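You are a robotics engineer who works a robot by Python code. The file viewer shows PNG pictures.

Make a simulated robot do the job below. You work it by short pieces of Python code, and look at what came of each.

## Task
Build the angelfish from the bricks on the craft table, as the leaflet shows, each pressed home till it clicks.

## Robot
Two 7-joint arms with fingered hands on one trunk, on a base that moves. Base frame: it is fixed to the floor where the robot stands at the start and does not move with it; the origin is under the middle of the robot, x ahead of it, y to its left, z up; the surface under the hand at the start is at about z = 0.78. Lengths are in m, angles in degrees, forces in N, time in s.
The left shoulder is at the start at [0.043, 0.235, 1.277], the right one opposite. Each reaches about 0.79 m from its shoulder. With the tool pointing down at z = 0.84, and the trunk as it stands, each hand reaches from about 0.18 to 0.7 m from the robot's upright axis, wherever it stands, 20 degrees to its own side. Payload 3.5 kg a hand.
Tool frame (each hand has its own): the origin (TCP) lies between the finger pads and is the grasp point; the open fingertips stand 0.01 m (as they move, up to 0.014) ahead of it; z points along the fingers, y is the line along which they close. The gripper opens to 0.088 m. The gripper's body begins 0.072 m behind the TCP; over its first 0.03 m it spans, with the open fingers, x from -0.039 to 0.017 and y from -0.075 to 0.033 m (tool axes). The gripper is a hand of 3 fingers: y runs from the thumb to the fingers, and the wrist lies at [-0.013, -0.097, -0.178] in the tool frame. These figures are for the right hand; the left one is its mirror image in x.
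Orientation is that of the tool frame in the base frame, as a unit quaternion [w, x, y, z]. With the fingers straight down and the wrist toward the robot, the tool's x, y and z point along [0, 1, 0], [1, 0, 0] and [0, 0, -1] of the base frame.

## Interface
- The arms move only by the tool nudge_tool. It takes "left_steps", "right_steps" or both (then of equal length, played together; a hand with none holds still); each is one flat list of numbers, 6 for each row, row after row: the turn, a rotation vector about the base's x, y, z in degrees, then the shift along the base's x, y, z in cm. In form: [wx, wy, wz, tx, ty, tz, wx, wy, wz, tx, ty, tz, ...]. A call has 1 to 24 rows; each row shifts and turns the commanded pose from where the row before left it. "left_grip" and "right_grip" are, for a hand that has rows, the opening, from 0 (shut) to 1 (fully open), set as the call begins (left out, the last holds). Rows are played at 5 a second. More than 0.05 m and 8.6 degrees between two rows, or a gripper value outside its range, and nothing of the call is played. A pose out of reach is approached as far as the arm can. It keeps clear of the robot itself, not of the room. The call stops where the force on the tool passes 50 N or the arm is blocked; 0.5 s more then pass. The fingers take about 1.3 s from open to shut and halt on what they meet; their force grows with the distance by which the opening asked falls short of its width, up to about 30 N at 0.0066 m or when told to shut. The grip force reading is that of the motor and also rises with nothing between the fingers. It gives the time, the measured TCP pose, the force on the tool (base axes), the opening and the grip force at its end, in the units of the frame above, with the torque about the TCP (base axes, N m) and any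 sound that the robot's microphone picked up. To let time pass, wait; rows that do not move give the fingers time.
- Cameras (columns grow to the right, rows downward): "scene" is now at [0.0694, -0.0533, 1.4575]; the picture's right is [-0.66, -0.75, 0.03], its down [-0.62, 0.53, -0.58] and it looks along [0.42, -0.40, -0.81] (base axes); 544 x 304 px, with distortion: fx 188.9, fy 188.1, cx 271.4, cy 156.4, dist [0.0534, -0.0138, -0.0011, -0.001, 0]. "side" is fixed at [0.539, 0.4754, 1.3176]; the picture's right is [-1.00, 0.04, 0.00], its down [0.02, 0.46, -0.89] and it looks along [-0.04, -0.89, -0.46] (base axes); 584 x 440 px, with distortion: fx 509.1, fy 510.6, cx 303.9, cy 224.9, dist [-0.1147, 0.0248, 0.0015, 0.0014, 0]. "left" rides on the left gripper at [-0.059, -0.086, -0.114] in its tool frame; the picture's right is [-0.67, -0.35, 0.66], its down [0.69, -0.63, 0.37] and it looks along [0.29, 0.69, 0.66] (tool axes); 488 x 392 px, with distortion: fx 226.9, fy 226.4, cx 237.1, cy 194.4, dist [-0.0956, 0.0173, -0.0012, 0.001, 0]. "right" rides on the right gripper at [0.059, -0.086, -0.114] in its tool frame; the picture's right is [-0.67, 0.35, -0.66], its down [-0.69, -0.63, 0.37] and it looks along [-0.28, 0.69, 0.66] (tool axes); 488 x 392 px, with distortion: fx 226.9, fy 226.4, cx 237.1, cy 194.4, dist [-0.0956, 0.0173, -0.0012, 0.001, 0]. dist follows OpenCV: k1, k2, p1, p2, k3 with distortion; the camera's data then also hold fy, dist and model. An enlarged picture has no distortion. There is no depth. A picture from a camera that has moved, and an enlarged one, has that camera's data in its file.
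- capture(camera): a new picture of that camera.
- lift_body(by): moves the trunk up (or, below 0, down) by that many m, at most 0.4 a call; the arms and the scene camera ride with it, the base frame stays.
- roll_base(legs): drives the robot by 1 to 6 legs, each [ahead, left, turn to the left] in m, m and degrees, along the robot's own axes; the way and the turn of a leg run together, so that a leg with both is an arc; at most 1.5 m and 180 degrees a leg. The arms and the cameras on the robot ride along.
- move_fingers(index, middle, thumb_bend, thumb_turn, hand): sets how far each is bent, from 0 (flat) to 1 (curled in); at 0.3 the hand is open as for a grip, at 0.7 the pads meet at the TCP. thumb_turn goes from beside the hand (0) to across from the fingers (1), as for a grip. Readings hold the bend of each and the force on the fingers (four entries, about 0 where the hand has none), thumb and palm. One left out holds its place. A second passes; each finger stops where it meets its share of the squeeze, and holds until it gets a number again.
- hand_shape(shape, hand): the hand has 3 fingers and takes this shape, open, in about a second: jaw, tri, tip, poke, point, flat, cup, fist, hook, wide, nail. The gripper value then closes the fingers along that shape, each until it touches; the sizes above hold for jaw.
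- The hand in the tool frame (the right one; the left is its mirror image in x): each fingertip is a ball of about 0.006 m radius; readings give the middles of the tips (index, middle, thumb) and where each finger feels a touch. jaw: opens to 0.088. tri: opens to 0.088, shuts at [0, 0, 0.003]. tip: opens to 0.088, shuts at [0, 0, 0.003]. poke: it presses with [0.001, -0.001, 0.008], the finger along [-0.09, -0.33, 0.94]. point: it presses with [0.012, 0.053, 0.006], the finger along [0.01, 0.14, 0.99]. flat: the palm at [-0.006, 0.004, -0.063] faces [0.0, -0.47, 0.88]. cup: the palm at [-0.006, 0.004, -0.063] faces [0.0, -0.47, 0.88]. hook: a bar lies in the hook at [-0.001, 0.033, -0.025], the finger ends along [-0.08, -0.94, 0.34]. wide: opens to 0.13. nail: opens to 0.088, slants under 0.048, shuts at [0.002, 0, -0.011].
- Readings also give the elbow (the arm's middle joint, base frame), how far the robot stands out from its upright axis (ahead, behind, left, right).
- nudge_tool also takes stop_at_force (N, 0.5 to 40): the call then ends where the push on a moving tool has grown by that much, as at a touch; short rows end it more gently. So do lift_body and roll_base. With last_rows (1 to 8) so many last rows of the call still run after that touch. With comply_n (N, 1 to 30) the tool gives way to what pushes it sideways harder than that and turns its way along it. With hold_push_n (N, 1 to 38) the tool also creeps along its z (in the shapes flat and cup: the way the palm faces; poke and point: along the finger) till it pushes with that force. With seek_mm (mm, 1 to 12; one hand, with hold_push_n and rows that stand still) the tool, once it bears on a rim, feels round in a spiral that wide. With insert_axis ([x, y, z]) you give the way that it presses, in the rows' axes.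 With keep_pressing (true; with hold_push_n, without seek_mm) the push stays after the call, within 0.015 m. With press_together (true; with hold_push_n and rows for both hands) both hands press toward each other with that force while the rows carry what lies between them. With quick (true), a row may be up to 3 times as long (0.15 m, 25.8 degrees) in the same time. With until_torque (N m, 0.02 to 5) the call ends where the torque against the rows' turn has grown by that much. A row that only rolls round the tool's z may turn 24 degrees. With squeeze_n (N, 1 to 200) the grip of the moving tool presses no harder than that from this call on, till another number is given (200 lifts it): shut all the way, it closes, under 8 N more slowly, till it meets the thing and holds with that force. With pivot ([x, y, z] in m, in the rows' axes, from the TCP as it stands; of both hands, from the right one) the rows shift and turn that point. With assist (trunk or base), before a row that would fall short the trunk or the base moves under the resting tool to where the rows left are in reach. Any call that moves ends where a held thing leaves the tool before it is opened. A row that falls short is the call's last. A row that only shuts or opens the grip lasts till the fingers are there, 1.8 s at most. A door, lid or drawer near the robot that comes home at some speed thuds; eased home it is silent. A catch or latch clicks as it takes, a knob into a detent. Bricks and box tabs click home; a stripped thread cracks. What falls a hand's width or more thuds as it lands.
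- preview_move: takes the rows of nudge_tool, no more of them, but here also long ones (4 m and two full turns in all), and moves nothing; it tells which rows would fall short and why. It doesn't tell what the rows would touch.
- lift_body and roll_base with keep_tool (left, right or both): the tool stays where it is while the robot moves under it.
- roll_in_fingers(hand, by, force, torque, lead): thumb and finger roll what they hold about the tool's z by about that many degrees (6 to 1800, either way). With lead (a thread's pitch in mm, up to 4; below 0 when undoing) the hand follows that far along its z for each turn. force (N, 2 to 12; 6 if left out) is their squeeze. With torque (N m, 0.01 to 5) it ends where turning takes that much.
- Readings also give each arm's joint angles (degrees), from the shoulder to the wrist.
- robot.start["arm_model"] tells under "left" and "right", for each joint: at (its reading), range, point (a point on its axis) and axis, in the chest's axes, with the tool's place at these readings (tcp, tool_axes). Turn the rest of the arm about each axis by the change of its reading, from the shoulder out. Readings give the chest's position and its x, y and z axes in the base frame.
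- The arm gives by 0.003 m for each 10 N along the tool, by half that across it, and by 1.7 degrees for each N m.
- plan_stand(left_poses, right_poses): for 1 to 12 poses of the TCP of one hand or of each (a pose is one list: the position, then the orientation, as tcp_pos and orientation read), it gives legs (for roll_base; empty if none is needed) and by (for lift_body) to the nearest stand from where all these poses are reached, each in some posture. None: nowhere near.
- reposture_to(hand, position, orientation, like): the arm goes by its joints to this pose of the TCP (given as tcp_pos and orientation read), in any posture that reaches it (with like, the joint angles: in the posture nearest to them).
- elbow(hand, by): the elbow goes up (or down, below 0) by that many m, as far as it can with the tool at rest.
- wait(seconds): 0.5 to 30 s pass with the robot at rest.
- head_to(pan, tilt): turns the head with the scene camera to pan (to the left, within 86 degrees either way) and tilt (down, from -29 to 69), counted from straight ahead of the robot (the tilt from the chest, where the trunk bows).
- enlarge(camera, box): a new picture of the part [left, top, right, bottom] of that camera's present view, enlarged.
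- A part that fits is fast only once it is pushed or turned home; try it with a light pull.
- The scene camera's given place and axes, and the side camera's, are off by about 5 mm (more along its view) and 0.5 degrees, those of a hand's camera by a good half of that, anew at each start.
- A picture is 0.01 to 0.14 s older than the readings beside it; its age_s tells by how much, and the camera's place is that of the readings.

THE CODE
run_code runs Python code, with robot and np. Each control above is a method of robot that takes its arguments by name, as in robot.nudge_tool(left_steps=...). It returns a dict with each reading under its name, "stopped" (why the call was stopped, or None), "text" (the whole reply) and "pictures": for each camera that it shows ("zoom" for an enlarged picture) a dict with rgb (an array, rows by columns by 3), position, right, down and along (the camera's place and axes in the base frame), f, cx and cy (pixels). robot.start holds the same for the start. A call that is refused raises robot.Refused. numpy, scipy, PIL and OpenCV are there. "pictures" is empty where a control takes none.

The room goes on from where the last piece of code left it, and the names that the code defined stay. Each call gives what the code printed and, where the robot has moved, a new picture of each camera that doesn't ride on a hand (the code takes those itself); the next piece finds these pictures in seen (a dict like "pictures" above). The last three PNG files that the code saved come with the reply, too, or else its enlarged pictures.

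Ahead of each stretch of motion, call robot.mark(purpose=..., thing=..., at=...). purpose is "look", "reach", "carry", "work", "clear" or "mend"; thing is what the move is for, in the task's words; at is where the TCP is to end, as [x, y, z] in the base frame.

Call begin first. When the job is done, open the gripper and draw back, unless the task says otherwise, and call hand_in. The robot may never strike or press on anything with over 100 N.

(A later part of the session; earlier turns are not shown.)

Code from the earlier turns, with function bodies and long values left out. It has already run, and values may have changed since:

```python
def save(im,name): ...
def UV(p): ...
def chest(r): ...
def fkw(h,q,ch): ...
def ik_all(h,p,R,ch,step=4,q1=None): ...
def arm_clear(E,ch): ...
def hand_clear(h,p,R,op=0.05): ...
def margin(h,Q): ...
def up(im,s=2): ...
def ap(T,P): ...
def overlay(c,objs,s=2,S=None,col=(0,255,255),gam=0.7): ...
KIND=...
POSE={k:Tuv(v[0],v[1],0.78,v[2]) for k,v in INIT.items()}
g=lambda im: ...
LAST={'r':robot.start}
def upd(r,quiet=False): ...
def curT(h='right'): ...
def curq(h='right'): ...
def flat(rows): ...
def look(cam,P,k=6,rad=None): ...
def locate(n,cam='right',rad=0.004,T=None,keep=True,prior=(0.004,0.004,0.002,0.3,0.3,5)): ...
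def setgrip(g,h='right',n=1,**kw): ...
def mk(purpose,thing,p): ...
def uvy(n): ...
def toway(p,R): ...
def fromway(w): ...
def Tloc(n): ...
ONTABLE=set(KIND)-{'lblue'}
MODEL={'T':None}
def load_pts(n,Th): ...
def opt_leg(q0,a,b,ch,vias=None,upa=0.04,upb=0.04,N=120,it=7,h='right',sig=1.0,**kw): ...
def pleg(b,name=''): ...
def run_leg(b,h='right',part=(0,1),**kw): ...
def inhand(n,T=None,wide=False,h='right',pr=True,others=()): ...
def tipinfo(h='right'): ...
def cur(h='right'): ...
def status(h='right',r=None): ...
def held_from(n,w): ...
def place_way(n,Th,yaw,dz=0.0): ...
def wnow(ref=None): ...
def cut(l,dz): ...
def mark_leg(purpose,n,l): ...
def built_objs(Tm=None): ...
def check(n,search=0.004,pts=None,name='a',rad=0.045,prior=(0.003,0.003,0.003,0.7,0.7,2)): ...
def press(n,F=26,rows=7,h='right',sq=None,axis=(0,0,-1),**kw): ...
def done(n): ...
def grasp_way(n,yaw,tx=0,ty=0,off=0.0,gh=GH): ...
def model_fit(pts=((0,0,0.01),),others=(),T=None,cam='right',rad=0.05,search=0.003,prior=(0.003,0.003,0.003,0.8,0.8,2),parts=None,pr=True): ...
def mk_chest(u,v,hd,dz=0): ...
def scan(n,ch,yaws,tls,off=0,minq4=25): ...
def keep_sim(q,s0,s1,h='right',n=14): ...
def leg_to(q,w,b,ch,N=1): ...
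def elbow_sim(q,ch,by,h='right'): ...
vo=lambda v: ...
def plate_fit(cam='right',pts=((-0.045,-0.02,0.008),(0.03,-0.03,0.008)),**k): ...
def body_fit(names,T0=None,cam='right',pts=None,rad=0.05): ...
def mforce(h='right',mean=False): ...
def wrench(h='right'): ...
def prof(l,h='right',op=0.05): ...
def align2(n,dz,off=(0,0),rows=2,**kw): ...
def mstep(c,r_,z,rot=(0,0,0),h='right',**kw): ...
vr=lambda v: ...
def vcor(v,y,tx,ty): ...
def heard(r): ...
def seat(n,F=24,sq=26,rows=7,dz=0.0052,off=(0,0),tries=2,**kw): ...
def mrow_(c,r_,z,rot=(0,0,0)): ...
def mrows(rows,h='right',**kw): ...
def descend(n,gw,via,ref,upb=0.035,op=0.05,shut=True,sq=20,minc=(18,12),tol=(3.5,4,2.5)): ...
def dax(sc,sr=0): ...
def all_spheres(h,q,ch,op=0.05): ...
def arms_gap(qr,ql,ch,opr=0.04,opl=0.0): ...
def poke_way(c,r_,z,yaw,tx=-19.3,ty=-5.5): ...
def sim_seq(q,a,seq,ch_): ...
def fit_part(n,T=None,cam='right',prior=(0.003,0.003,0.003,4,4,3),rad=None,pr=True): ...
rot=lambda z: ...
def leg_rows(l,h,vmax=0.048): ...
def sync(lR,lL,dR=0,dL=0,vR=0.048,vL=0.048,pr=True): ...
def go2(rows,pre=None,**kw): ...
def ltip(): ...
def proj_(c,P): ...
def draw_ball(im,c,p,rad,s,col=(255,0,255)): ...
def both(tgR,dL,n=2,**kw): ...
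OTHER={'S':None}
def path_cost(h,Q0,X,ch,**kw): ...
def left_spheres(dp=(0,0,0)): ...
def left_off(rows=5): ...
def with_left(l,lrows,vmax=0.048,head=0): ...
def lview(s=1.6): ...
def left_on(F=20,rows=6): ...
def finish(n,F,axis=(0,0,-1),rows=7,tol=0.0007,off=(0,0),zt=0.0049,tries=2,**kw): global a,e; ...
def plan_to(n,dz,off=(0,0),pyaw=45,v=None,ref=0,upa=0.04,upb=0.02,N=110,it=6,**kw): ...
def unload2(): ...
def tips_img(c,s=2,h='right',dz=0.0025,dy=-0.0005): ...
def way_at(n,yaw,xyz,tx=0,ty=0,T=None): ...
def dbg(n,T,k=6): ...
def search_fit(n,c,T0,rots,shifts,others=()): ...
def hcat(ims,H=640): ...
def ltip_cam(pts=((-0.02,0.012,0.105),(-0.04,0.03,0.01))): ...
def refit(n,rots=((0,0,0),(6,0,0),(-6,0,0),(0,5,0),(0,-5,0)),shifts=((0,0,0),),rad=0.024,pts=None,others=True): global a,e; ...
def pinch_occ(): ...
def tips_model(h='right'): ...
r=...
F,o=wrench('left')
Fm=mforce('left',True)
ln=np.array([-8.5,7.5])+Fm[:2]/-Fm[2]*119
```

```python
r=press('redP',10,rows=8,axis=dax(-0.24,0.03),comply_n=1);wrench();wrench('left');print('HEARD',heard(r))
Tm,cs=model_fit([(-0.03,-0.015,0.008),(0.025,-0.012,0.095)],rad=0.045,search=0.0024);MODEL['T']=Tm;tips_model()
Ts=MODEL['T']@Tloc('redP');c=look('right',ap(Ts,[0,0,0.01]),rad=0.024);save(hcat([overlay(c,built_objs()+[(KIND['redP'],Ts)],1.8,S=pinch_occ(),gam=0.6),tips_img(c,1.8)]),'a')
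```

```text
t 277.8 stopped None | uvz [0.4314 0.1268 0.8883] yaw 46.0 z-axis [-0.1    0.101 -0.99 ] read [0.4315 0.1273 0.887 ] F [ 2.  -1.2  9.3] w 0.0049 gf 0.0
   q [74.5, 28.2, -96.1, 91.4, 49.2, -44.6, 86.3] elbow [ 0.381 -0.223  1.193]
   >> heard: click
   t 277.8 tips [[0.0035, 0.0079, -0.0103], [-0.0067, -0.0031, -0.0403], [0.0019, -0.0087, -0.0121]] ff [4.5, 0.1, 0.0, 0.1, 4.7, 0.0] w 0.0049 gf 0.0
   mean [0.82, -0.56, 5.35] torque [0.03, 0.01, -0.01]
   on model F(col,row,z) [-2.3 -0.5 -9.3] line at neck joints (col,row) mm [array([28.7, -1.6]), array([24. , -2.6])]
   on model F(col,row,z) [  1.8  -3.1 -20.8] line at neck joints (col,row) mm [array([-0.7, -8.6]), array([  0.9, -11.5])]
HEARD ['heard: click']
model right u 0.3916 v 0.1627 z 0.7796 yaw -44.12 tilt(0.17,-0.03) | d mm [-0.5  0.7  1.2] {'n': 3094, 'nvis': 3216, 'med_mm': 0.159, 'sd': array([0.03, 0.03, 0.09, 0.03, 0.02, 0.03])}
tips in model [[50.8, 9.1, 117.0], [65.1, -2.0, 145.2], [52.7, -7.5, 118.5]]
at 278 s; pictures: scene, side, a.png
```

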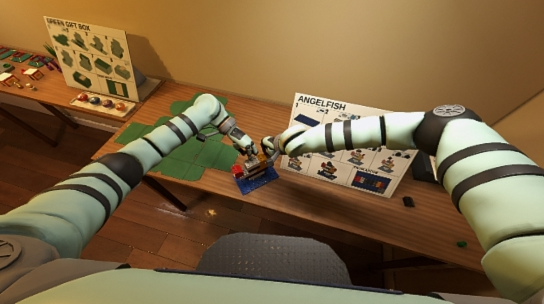

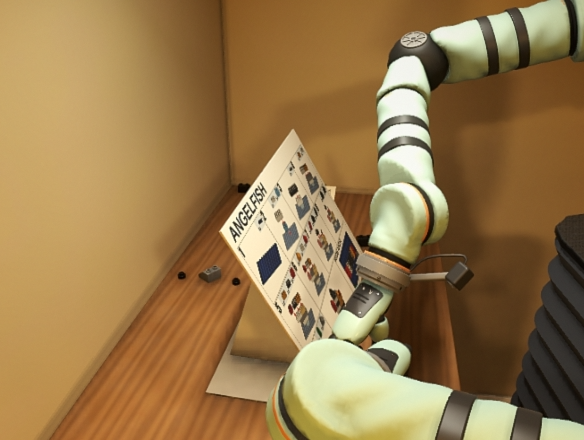

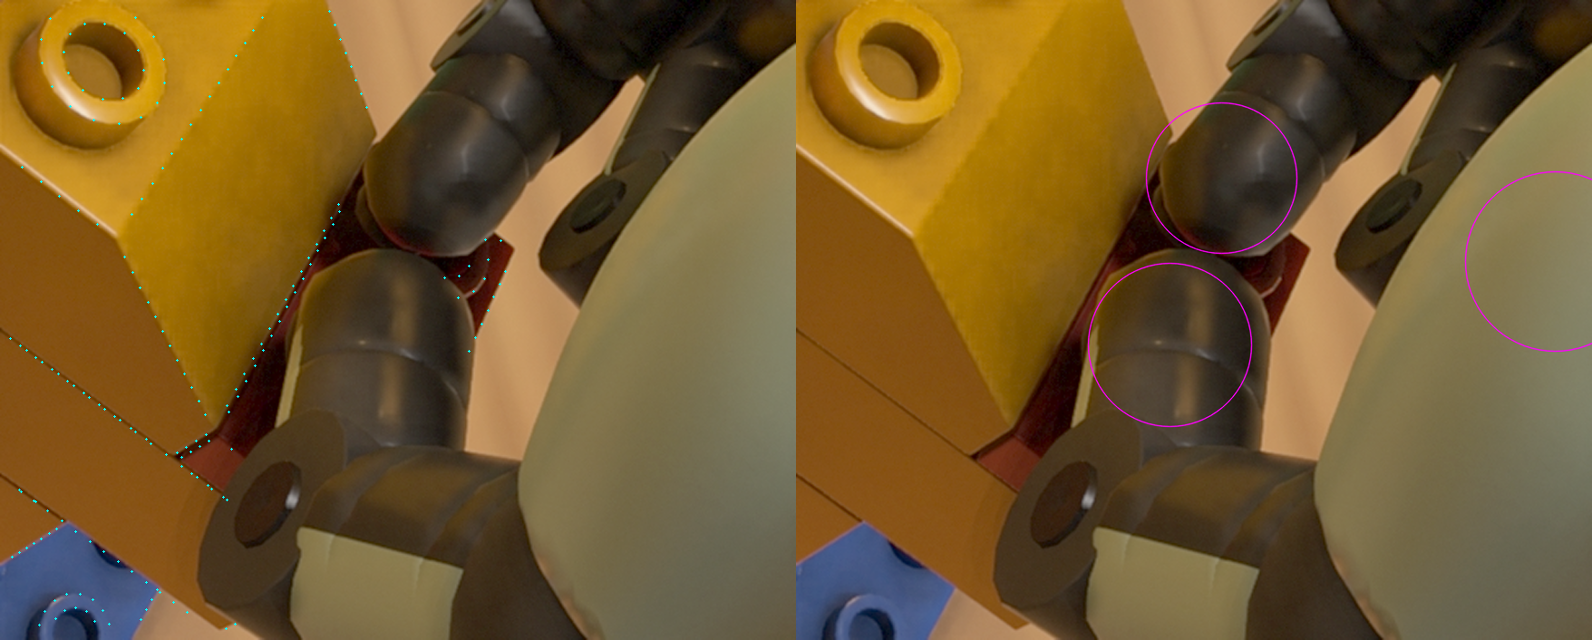

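```python
done('redP');OTHER['S']=None
print({n:np.round(uvy(n),3) for n in ONTABLE})
def best_rows(n,ch_,yaws,tls,off=0,k=3):
    return [(r_[0],r_[1],r_[2],r_[3],r_[6]) for r_ in scan(n,ch_,yaws,tls,off=off)[:k]]
tl1=[(tx,ty) for tx in (-5,0,5,10) for ty in (-20,-10,0,10)]
for st in [(0.055,-0.19,35,0),(0.055,-0.24,35,0),(0.055,-0.26,45,0),(0.055,-0.20,45,0),(0.055,-0.17,58,0),(0.055,-0.24,58,0),(0.055,-0.30,58,0)]:
    c_=mk_chest(*st);print('STAND',st,'shoulder',UV(fkw('right',curq(),c_)[2][1]).round(3))
    for n,ys,off in (('blk2',[5,95,185,-85],0),('blkSB',[104.6,-75.4],0.003),('grB',[-100,-60,-30,0,30,60],0),('blkSA',[12],0.003)):
        print('  ',n,best_rows(n,c_,ys,tl1,off,2))
```

```text
{'blk2': array([ 0.773, -0.632,  5.042]), 'rp2': array([ 0.679, -0.206, -2.847]), 'grB': array([ 0.696, -0.595,  0.   ]), 'blkSB': array([ 0.611, -0.612, 14.592]), 'rp1': array([ 0.789, -0.209,  0.903]), 'blkSA': array([  0.446,  -0.403, -77.926]), 'grA': array([ 0.342, -0.542, -5.463]), 'grey': array([  0.735,  -0.22 , -34.042])}
STAND (0.055, -0.19, 35, 0) shoulder [ 0.223 -0.361  1.274]
   blk2 [(9, 5, -5, -20, [15, 45, 28, 32, 38, -30, -17])]
   blkSB [(23, -75.4, 5, 0, [-5, 32, 32, 77, 29, -98, 108]), (23, -75.4, 5, 10, [-13, 34, 27, 83, 31, -87, 116])]
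   grB [(33, -100, 10, 0, [23, 40, 36, 37, 19, -95, 122]), (30, -100, 5, 0, [23, 41, 28, 36, 21, -97, 128])]
   blkSA [(51, 12, -5, 10, [-37, 0, 24, 119, 51, -54, 0]), (48, 12, 0, 10, [-33, -3, 28, 120, 51, -65, 4])]
STAND (0.055, -0.24, 35, 0) shoulder [ 0.223 -0.411  1.274]
   blk2 [(13, 5, 0, -20, [15, 44, 20, 41, 31, -42, 3]), (10, 5, 0, -10, [19, 43, 35, 34, 42, -44, -16])]
   blkSB [(23, -75.4, 5, 0, [-1, 24, 33, 82, 24, -104, 110]), (23, -75.4, 5, 10, [-5, 20, 36, 88, 19, -93, 109])]
   grB [(33, -100, 10, 0, [19, 43, 13, 45, 43, -104, 139]), (30, -100, 5, 0, [23, 36, 27, 44, 22, -105, 135])]
   blkSA [(51, 12, -5, 10, [-37, 4, 12, 121, 34, -50, 18]), (48, 12, 0, 10, [-33, 0, 17, 122, 39, -62, 16])]
STAND (0.055, -0.26, 45, 0) shoulder [ 0.25  -0.4    1.274]
   blk2 [(13, 5, 0, -20, [-1, 42, 31, 53, 32, -46, 8]), (10, 5, 0, -10, [-5, 54, 14, 47, 60, -37, 7])]
   blkSB [(23, -75.4, 5, 0, [-9, 20, 44, 89, 24, -105, 109]), (23, -75.4, 5, 10, [-13, 16, 45, 94, 21, -93, 109])]
   grB [(33, -100, 10, 0, [7, 37, 38, 57, 35, -111, 136]), (30, -100, 5, 0, [7, 39, 31, 56, 36, -112, 142])]
   blkSA [(51, 12, -5, 10, [43, 73, -133, 125, 118, 96, -43]), (48, 12, 0, 10, [47, 75, -135, 125, 125, 87, -38])]
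STAND (0.055, -0.2, 45, 0) shoulder [ 0.25  -0.34   1.274]
   blk2 [(13, 5, 0, -20, [-1, 49, 29, 39, 45, -37, -7]), (10, 5, 0, -10, [19, 46, 96, 27, 18, -49, -48])]
   blkSB [(23, -75.4, 5, 0, [-21, 35, 33, 82, 39, -96, 116]), (23, -75.4, 5, 10, [-25, 31, 35, 87, 33, -85, 117])]
   grB [(33, -100, 10, 0, [-1, 54, 14, 48, 59, -97, 138]), (30, -100, 5, 0, [3, 47, 25, 48, 42, -102, 136])]
   blkSA [(51, 12, -5, 10, [-45, -6, 28, 120, 54, -48, -3]), (48, 12, 0, 10, [39, 82, -134, 122, 115, 82, -32])]
STAND (0.055, -0.17, 58, 0) shoulder [ 0.276 -0.262  1.274]
   blk2 [(9, 5, -5, -20, [-5, 43, 91, 31, 41, -38, -54])]
   blkSB [(23, -75.4, 5, 0, [-33, 27, 52, 78, 38, -86, 104]), (23, -75.4, 5, 10, [-33, 20, 57, 82, 33, -76, 100])]
   grB [(33, -100, 10, 0, [-25, 60, 14, 44, 76, -80, 132]), (30, -100, 5, 0, [-21, 53, 27, 45, 59, -89, 134])]
   blkSA [(51, 12, -5, 10, [-1, 83, -109, 116, 98, 97, -30]), (48, 12, 0, 10, [3, 85, -112, 118, 102, 89, -25])]
STAND (0.055, -0.24, 58, 0) shoulder [ 0.276 -0.332  1.274]
   blk2 [(13, 5, 0, -20, [-25, 49, 28, 51, 48, -34, 13]), (10, 5, 0, -10, [-25, 53, 26, 44, 78, -31, -8])]
   blkSB [(23, -75.4, 5, 0, [-29, 22, 49, 88, 36, -97, 113]), (23, -75.4, 5, 10, [-33, 19, 48, 92, 32, -85, 115])]
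   grB [(33, -100, 10, 0, [-17, 43, 40, 60, 53, -104, 139]), (30, -100, 5, 0, [-13, 40, 44, 60, 43, -108, 139])]
   blkSA [(51, 12, -5, 10, [15, 79, -118, 123, 106, 102, -39]), (48, 12, 0, 10, [19, 82, -120, 124, 112, 93, -34])]
STAND (0.055, -0.3, 58, 0) shoulder [ 0.276 -0.392  1.274]
   blk2 [(13, 5, 0, -20, [-17, 37, 43, 63, 33, -49, 14]), (10, 5, 0, -10, [-21, 43, 39, 58, 53, -44, 8])]
   blkSB [(23, -75.4, 5, 0, [-17, 13, 56, 95, 25, -105, 109]), (23, -75.4, 5, 10, [-21, 8, 55, 99, 22, -93, 110])]
   grB [(33, -100, 10, 0, [-5, 31, 54, 68, 36, -116, 138]), (30, -100, 5, 0, [-1, 29, 56, 67, 26, -116, 136])]
   blkSA [(51, 12, -5, 10, [27, 74, -122, 127, 114, 107, -45]), (48, 12, 0, 10, [31, 77, -124, 128, 120, 98, -39])]
at 278 s; pictures: none, as the robot has not moved
```

```python
ch=chest(LAST['r']);wl=toway(*cur('left'));wpark=np.array([0.21,0.40,0.98,-45,0,0])
lL=opt_leg(curq('left'),wl,wpark,ch,vias=[[0.40,0.24,0.95],[0.35,0.32,0.965],[0.27,0.38,0.975]],upa=0.025,upb=0,N=70,it=4,h='left',op=0.0,sig=0.4);pleg(lL,'left')
OTHER['S']=np.vstack([left_spheres(),left_spheres([0,0,0.02])])
res={}
for tx,ty in ((0,0),(0,6)):
    gw=grasp_way('blkSA',12,tx,ty,off=0.003,gh=0.0165)
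    l1=opt_leg(curq(),wnow(45),gw,ch,vias=[[0.41,0.03,0.93],[0.39,-0.18,0.89],[0.41,-0.36,0.875]],upa=0.035,upb=0.07,skip=('blkSA',),N=120,it=7,endm=0.01,sig=0.7);pleg(l1,str((tx,ty)));res[tx,ty]=l1
    Th=held_from('blkSA',gw);pw=place_way('blkSA',Th,45,0.012)
    lb=opt_leg(l1['Q'][-1],gw,pw,ch,upa=0.04,upb=0.03,skip=('blkSA',),load=load_pts('blkSA',Th),N=80,it=5,op=0.03,endm=0.01);pleg(lb,'   back')
```

```text
left cost 0.46 arm/hand/self/joint/err/viol/len [209 143 197  19   0   0  36] qend [-27  82   9 125 114 -55 -28]
(0, 0) cost 0.71 arm/hand/self/joint/err/viol/len [115  29 137  23   1   0  66  31] qend [ 28  82 -81  93  -8 -16 112]
   back cost 0.66 arm/hand/self/joint/err/viol/len [112  37 115  19   1   0  65 -33] qend [ 75  21 -88  97  55 -70  93]
(0, 6) cost 0.71 arm/hand/self/joint/err/viol/len [110  31 143  23   1   0  64  30] qend [ 21  81 -72  89  -7  -6 106]
   back cost 0.67 arm/hand/self/joint/err/viol/len [111  38 136  19   1   0  65 -27] qend [ 77  23 -91  97  54 -60  93]
at 278 s; pictures: none, as the robot has not moved
```

```python
l1=res[0,0];l=cut(l1,0.065);print(l['X'][-1].round(3));rows,gp=sync(l,lL,vL=0.04)
pre={'right':np.array([mrow_(0.8,0,3.5),mrow_(0.2,0,2.0),mrow_(0,0,2.0)]),'left':np.array([np.zeros(6),mrow_(0,0,2.5),mrow_(0,0,4.0)])}
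if gp>20:
    mark_leg('reach','blkSA',l);r=go2(rows,pre=pre)
    r=upd(robot.hand_shape(shape='jaw',hand='right'));status('right',r);tipinfo();OTHER['S']=None
    T,c=locate('blkSA',rad=0.005,prior=(0.004,0.004,0.004,0.4,0.4,5));POSE['blkSA']=T;save(overlay(c,[(KIND['blkSA'],T)],1.6),'a')
    cz=look('side',ap(MODEL['T'],[0.02,0,0.11]),k=5);save(up(cz['rgb'],1.5),'b');cz=look('scene',ap(MODEL['T'],[0,0,0.06]),k=6);save(up(g(cz['rgb']),2),'c')
```

```text
[ 0.445 -0.394  0.861 12.492  0.124  0.18 ]
rows 15 gaps [21, 22, 35, 102, 177, 252, 325, 358, 358, 359, 359, 359, 359, 359, 359, 359]
t 282.6 stopped None | uvz [ 0.4466 -0.394   0.8642] yaw 12.6 z-axis [-0.001 -0.001 -1.   ] read [ 0.4465 -0.3917  0.8636] F [0.2 0.2 0.6] w 0.0049 gf 0.0
   q [38.0, 92.6, -87.4, 105.2, 5.2, -18.1, 103.4] elbow [ 0.208 -0.508  1.272]
t 282.6 stopped None | uvz [0.2096 0.3982 0.9794] yaw -45.0 z-axis [-0.006  0.003 -1.   ] read [0.2096 0.3982 0.9794] F [ 0.5  0.1 -0.9] w 0.0 gf 0.1
   q [-27.8, 81.5, 9.0, 124.7, 113.5, -55.2, -28.2] elbow [-0.122  0.518  1.228]
t 283.5 stopped None | uvz [ 0.4464 -0.3939  0.864 ] yaw 12.6 z-axis [-0.002 -0.    -1.   ] read [ 0.4465 -0.3916  0.8635] F [ 0.3  0.5 -0.1] w 0.0796 gf 0.1
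   q [38.0, 92.6, -87.4, 105.2, 5.2, -18.1, 103.4] elbow [ 0.208 -0.508  1.272]
   t 283.5 tips [[0.0043, 0.0465, 0.0032], [-0.0095, 0.0455, 0.0033], [0.0012, -0.0472, 0.002]] ff [0.1, 0.0, 0.0, 0.0, 0.0, 0.1] w 0.0796 gf 0.1
blkSA right u 0.4459 v -0.4034 z 0.7792 yaw -78.54 tilt(-0.08,0.04) | d mm [ 0.4 -0.8 -0.2] {'n': 197, 'nvis': 207, 'med_mm': 0.068, 'sd': array([0.2 , 0.29, 0.54, 0.26, 0.22, 0.22])}
at 286 s; pictures: scene, side, a.png, b.png, c.png
```

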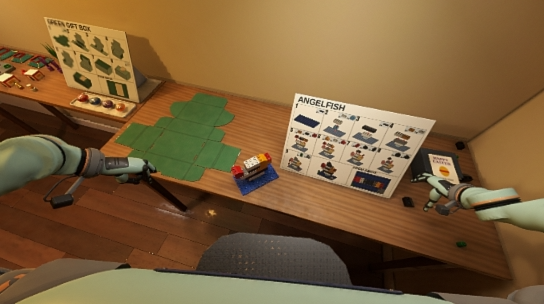

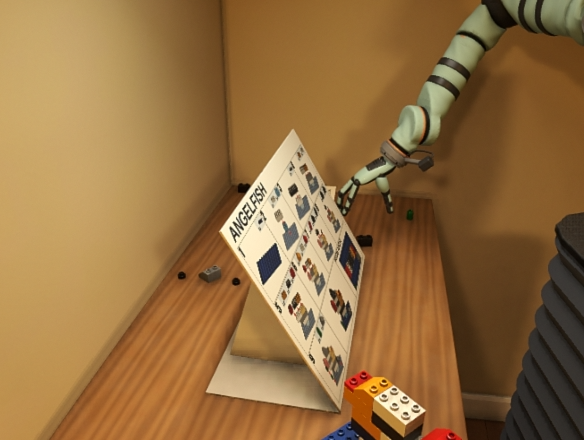

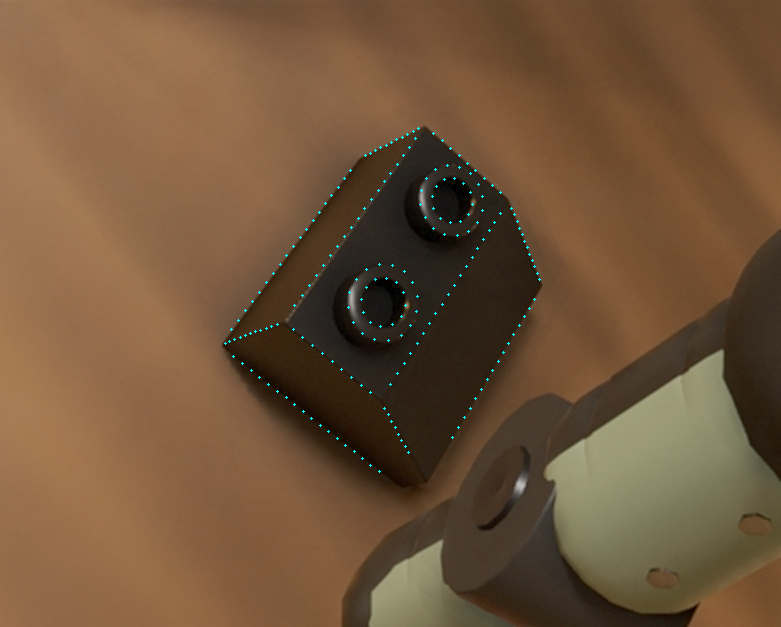

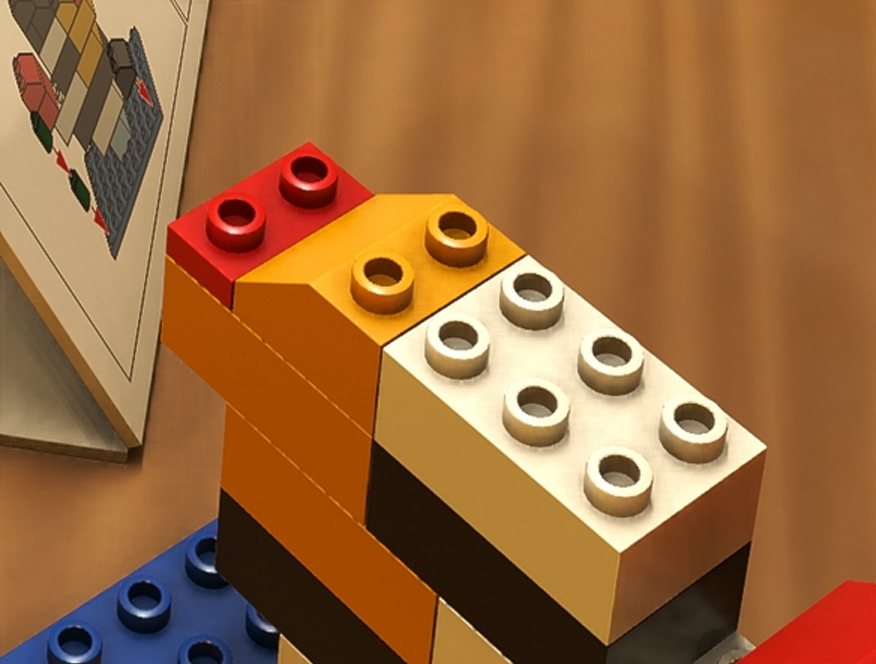

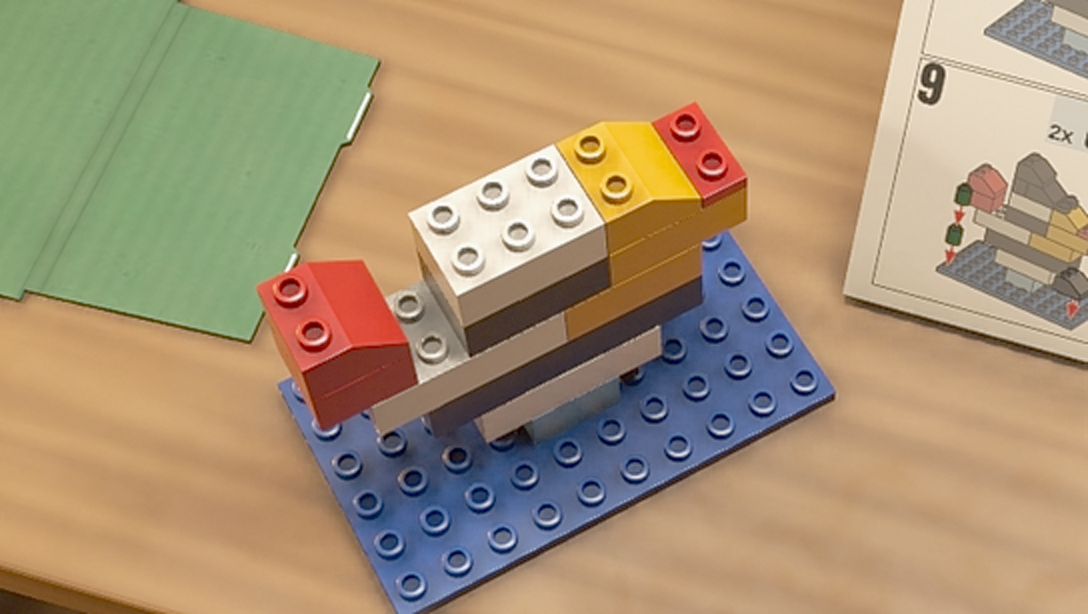

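```python
def scan2(n,ch_,opts,op,gh=0.018,off=0,minq4=25):
    out=[]
    for y,tx,ty in opts:
        w=grasp_way(n,y,tx,ty,off=off,gh=gh);hc=hand_clear('right',*fromway(w),op=op);Q,E=ik_all('right',*fromway(w),ch_,step=4)
        if not len(Q): continue
        c,s=arm_clear(E,ch_);m=margin('right',Q);ok=(m>12)&(s>0.02)&(Q[:,3]>minq4)
        if ok.any():
            k=np.where(ok,np.minimum(c,0.05)+0.0002*np.minimum(m,30),-1).argmax();out.append(((y,tx,ty),'fing',round(hc[:9].min()*1000),'body',round(hc[9:].min()*1000),'arm',round(c[k]*1000),Q[k].round().astype(int).tolist()))
    return out
for st in [(0.055,-0.24,35,0),(0.055,-0.22,48,0)]:
    c_=mk_chest(*st);print(st)
    for r_ in scan2('blk2',c_,[(5,tx,ty) for tx in (0,-6,-12) for ty in (-14,-20)],0.042): print('  ',r_)
    for r_ in scan2('blk2',c_,[(-85,tx,ty) for tx in (0,-6) for ty in (20,26)],0.03): print('  ',r_)
```

```text
(0.055, -0.24, 35, 0)
   ((5, 0, -14), 'fing', 6, 'body', 13, 'arm', 23, [15, 48, 12, 37, 48, -39, -1])
   ((5, 0, -20), 'fing', 7, 'body', 13, 'arm', 42, [15, 44, 19, 41, 31, -42, 3])
   ((5, -6, -14), 'fing', 11, 'body', 17, 'arm', 21, [11, 44, 22, 43, 41, -35, -4])
   ((5, -6, -20), 'fing', 12, 'body', 7, 'arm', 40, [11, 41, 22, 46, 27, -36, 5])
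   ((5, -12, -14), 'fing', 16, 'body', 6, 'arm', 20, [7, 43, 19, 47, 38, -27, 0])
   ((5, -12, -20), 'fing', 16, 'body', -4, 'arm', 39, [7, 42, 18, 49, 21, -28, 14])
   ((-85, 0, 20), 'fing', 4, 'body', 9, 'arm', 57, [23, 38, 27, 36, 0, -65, 121])
   ((-85, 0, 26), 'fing', 4, 'body', 9, 'arm', 45, [19, 35, 31, 43, -4, -62, 123])
   ((-85, -6, 20), 'fing', 8, 'body', 16, 'arm', 46, [23, 39, 17, 34, -1, -67, 130])
   ((-85, -6, 26), 'fing', 8, 'body', 15, 'arm', 33, [19, 35, 24, 41, -9, -63, 131])
(0.055, -0.22, 48, 0)
   ((5, 0, -14), 'fing', 6, 'body', 13, 'arm', 23, [-9, 55, 17, 41, 64, -33, -3])
   ((5, 0, -20), 'fing', 7, 'body', 13, 'arm', 42, [-9, 52, 21, 45, 47, -36, 7])
   ((5, -6, -14), 'fing', 11, 'body', 17, 'arm', 21, [-13, 53, 18, 46, 59, -25, 0])
   ((5, -6, -20), 'fing', 12, 'body', 7, 'arm', 40, [-13, 51, 19, 49, 39, -28, 16])
   ((5, -12, -14), 'fing', 16, 'body', 6, 'arm', 20, [-17, 56, 7, 48, 44, -12, 22])
   ((5, -12, -20), 'fing', 16, 'body', -4, 'arm', 39, [-17, 56, 5, 52, 16, -18, 51])
   ((-85, 0, 20), 'fing', 4, 'body', 9, 'arm', 57, [-1, 46, 28, 45, 20, -66, 125])
   ((-85, 0, 26), 'fing', 4, 'body', 9, 'arm', 45, [-5, 45, 27, 50, 17, -62, 131])
   ((-85, -6, 20), 'fing', 8, 'body', 16, 'arm', 46, [-1, 47, 21, 45, 16, -68, 134])
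   ((-85, -6, 26), 'fing', 8, 'body', 15, 'arm', 33, [-5, 46, 19, 50, 13, -64, 140])
at 286 s; pictures: none, as the robot has not moved
```

```python
def descend(n,gw,via,ref,upb=0.035,op=0.05,shut=True,sq=20,minc=(18,12),tol=(3.5,4,2.5),grip=None,vmax=0.028):
    ch=chest(LAST['r'])
    l=opt_leg(curq(),wnow(ref),gw,ch,vias=[via],upa=0,upb=upb,skip=(n,),N=100,it=5,op=op,endm=0.01,sig=0.5);pleg(l)
    if not(l['info'][0]>minc[0] and l['info'][1]>minc[1] and l['info'][5]<1.5): print('NOT RUN');return
    ex=held_from(n,gw)[:3,3]*1000
    mark_leg('reach',n,l);r=run_leg(l,vmax=vmax,grip=grip)
    T,c=locate(n,rad=0.003,prior=(0.004,0.004,0.004,0.4,0.4,5));POSE[n]=T;pt=ap(np.linalg.inv(curT()),T[:3,3])*1000;print('in tool',pt.round(1),'expected',ex.round(1));im=overlay(c,[(KIND[n],T)],1.6)
    if shut and (np.abs(pt-ex)<tol).all():
        setgrip(0,squeeze_n=sq);ONTABLE.discard(n);T,c=inhand(n,POSE[n]);im=np.hstack([im,overlay(c,[(KIND[n],T)],1.6)])
    save(im,'a')
gw=grasp_way('blkSA',12,0,0,off=0.0035,gh=0.0165)
descend('blkSA',gw,list(gw[:3]+[0,0.003,0.045]),12,upb=0.03,tol=(2.2,4,2.4),grip=0.58,vmax=0.022)
```

```text
cost 0.07 arm/hand/self/joint/err/viol/len [116  37 272  40   0   0   7] qend [ 27  81 -79  92  -6 -16 109]
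t 287.8 stopped None | uvz [ 0.4474 -0.3978  0.796 ] yaw 11.4 z-axis [-0.003 -0.004 -1.   ] read [ 0.4464 -0.3989  0.795 ] F [0.6 0.8 0.4] w 0.0514 gf 0.1
   q [29.3, 81.9, -82.4, 93.5, -7.4, -18.0, 112.6] elbow [ 0.213 -0.502  1.212]
   rows 6 err mm [0.4 0.8 0.2] deg [-0.26  0.17 -0.04]
blkSA right u 0.4472 v -0.4028 z 0.7796 yaw -78.27 tilt(-0.13,-0.04) | d mm [1.3 0.5 0.3] {'n': 166, 'nvis': 167, 'med_mm': 0.073, 'sd': array([0.22, 0.42, 0.46, 0.28, 0.26, 0.27])}
in tool [-4.9 -1.1 16.4] expected [-4.5 -2.  16.5]
t 289.3 stopped None | uvz [ 0.4474 -0.3979  0.7961] yaw 11.4 z-axis [-0.003 -0.005 -1.   ] read [ 0.4464 -0.399   0.7951] F [-0.1  0.5 -0.1] w 0.0258 gf 20.0
   q [29.3, 81.9, -82.4, 93.5, -7.3, -18.0, 112.6] elbow [ 0.213 -0.502  1.212]
   tips [[0.0052, 0.0172, 0.0038], [-0.0088, 0.0184, 0.003], [-0.0002, -0.0212, 0.0018]] ff [8.2, 4.6, 0.0, 0.0, 12.8, 0.1]
held blkSA u 0.4460 v -0.4033 z 0.7798 yaw -78.58 tilt(-0.28,0.69) in tool mm [-4.98 -2.38 16.34] x-axis [-1.     0.    -0.009] z [ 0.009 -0.006 -1.   ] {'n': 129, 'nvis': 133, 'med_mm': 0.074, 'sd': array([0.3 , 0.61, 0.61, 0.54, 0.38, 0.32])}
at 289 s; pictures: scene, side, a.png
```

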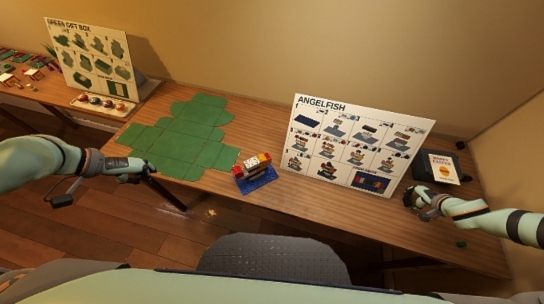

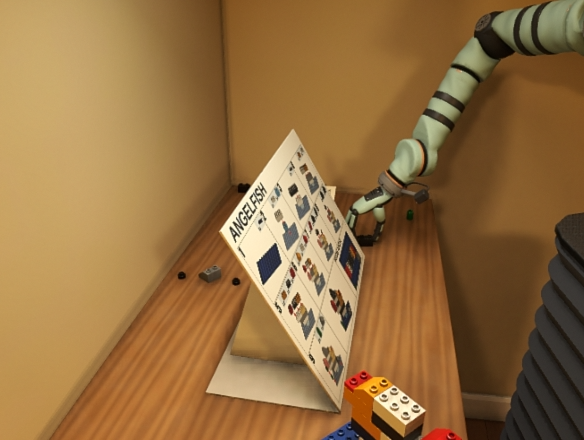

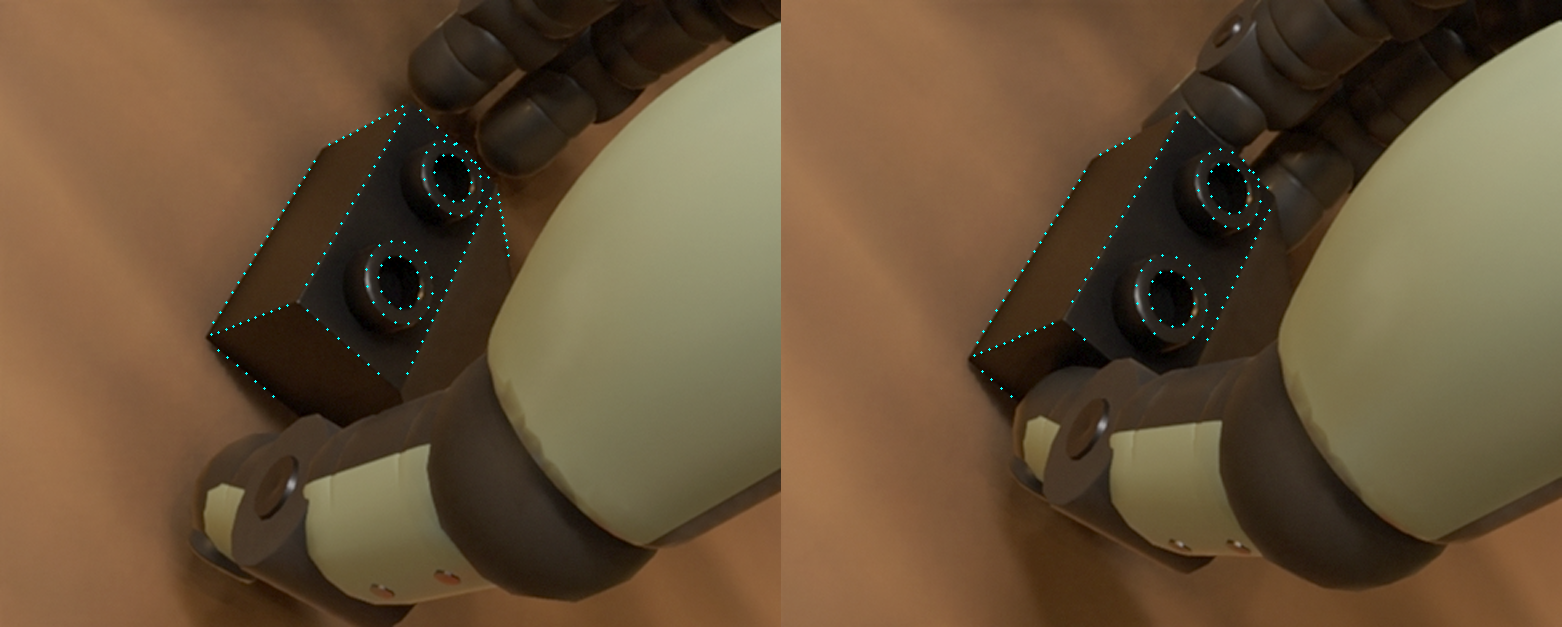

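```python
l2=plan_to('blkSA',0.013,v=[[0.41,-0.34,0.875],[0.38,-0.15,0.92],[0.385,0.06,0.96]],ref=12,upb=0.03,sig=0.5);print(l2['X'][::10].round(3))
if l2['info'][5]<1 and l2['info'][1]>20:
    mark_leg('carry','blkSA',l2);r=run_leg(l2,vmax=0.048);e,a=check('blkSA',name=None)
    align2('blkSA',0.0058,rows=2);e,a=check('blkSA',search=0.0024)
```

```text
back  cost 0.64 arm/hand/self/joint/err/viol/len [118  36 114  18   1   0  64] qend [ 81  21 -95  96  56 -64  97]
[[ 0.447 -0.398  0.796 11.396  0.209 -0.24 ]
 [ 0.445 -0.396  0.82  11.768  0.277 -0.229]
 [ 0.433 -0.38   0.844 14.391  0.712 -0.152]
 [ 0.414 -0.324  0.872 22.041  1.002  0.057]
 [ 0.404 -0.208  0.894 35.435  0.369  0.386]
 [ 0.398 -0.068  0.92  46.353  0.016  0.535]
 [ 0.393  0.054  0.944 50.08   0.251  0.517]
 [ 0.391  0.132  0.952 48.123  0.398  0.577]
 [ 0.39   0.164  0.946 46.113  0.435  0.63 ]]
t 293.5 stopped None | uvz [0.3902 0.1659 0.9288] yaw 45.9 z-axis [-0.016  0.008 -1.   ] read [0.3893 0.1674 0.9277] F [ 0.  -1.6  0.3] w 0.0216 gf 20.3
   q [80.2, 21.2, -93.5, 97.4, 55.5, -65.5, 96.7] elbow [ 0.383 -0.178  1.212]
   rows 16 err mm [-0.1 -1.9 -1.9] deg [0.32 0.17 0.07]
held blkSA u 0.3918 v 0.1606 z 0.9123 yaw -44.06 tilt(1.56,-0.51) in tool mm [-5.11 -2.58 16.34] x-axis [-1.     0.     0.009] z [-0.009  0.007 -1.   ] {'n': 133, 'nvis': 135, 'med_mm': 0.064, 'sd': array([0.29, 0.58, 0.59, 0.53, 0.36, 0.29])}
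model right u 0.3923 v 0.1616 z 0.7790 yaw -44.00 tilt(0.08,-0.02) | d mm [ 0.6 -1.1 -0.7] {'n': 3178, 'nvis': 3276, 'med_mm': 0.154, 'sd': array([0.03, 0.03, 0.1 , 0.02, 0.02, 0.03])}
  >> blkSA off its seat (col,row,up) mm [ 0.24 -1.14 11.77] deg [-0.68  1.41 -0.05]
t 294.2 stopped None | uvz [0.3902 0.1669 0.923 ] yaw 46.0 z-axis [ 0.008 -0.002 -1.   ] read [0.3894 0.1682 0.9229] F [-0.3  0.  -0.5] w 0.0217 gf 19.8
   q [79.7, 20.1, -94.0, 96.8, 54.0, -66.7, 97.6] elbow [ 0.38  -0.174  1.206]
   rows 2 err mm [-0.1 -0.1  0.4] deg [-0.08  0.08  0.03]
held blkSA u 0.3918 v 0.1614 z 0.9070 yaw -44.41 tilt(0.26,0.11) in tool mm [-4.8  -2.89 16.04] x-axis [-1.    -0.007  0.009] z [-0.009  0.009 -1.   ] {'n': 131, 'nvis': 132, 'med_mm': 0.063, 'sd': array([0.3 , 0.6 , 0.59, 0.54, 0.37, 0.3 ])}
model right u 0.3921 v 0.1613 z 0.7789 yaw -43.93 tilt(0.09,0.04) | d mm [-0.2 -0.3 -0. ] {'n': 3195, 'nvis': 3274, 'med_mm': 0.145, 'sd': array([0.03, 0.03, 0.1 , 0.03, 0.02, 0.03])}
  >> blkSA off its seat (col,row,up) mm [-0.34 -0.32  6.49] deg [-0.17  0.07 -0.48]
at 294 s; pictures: scene, side, a.png
```

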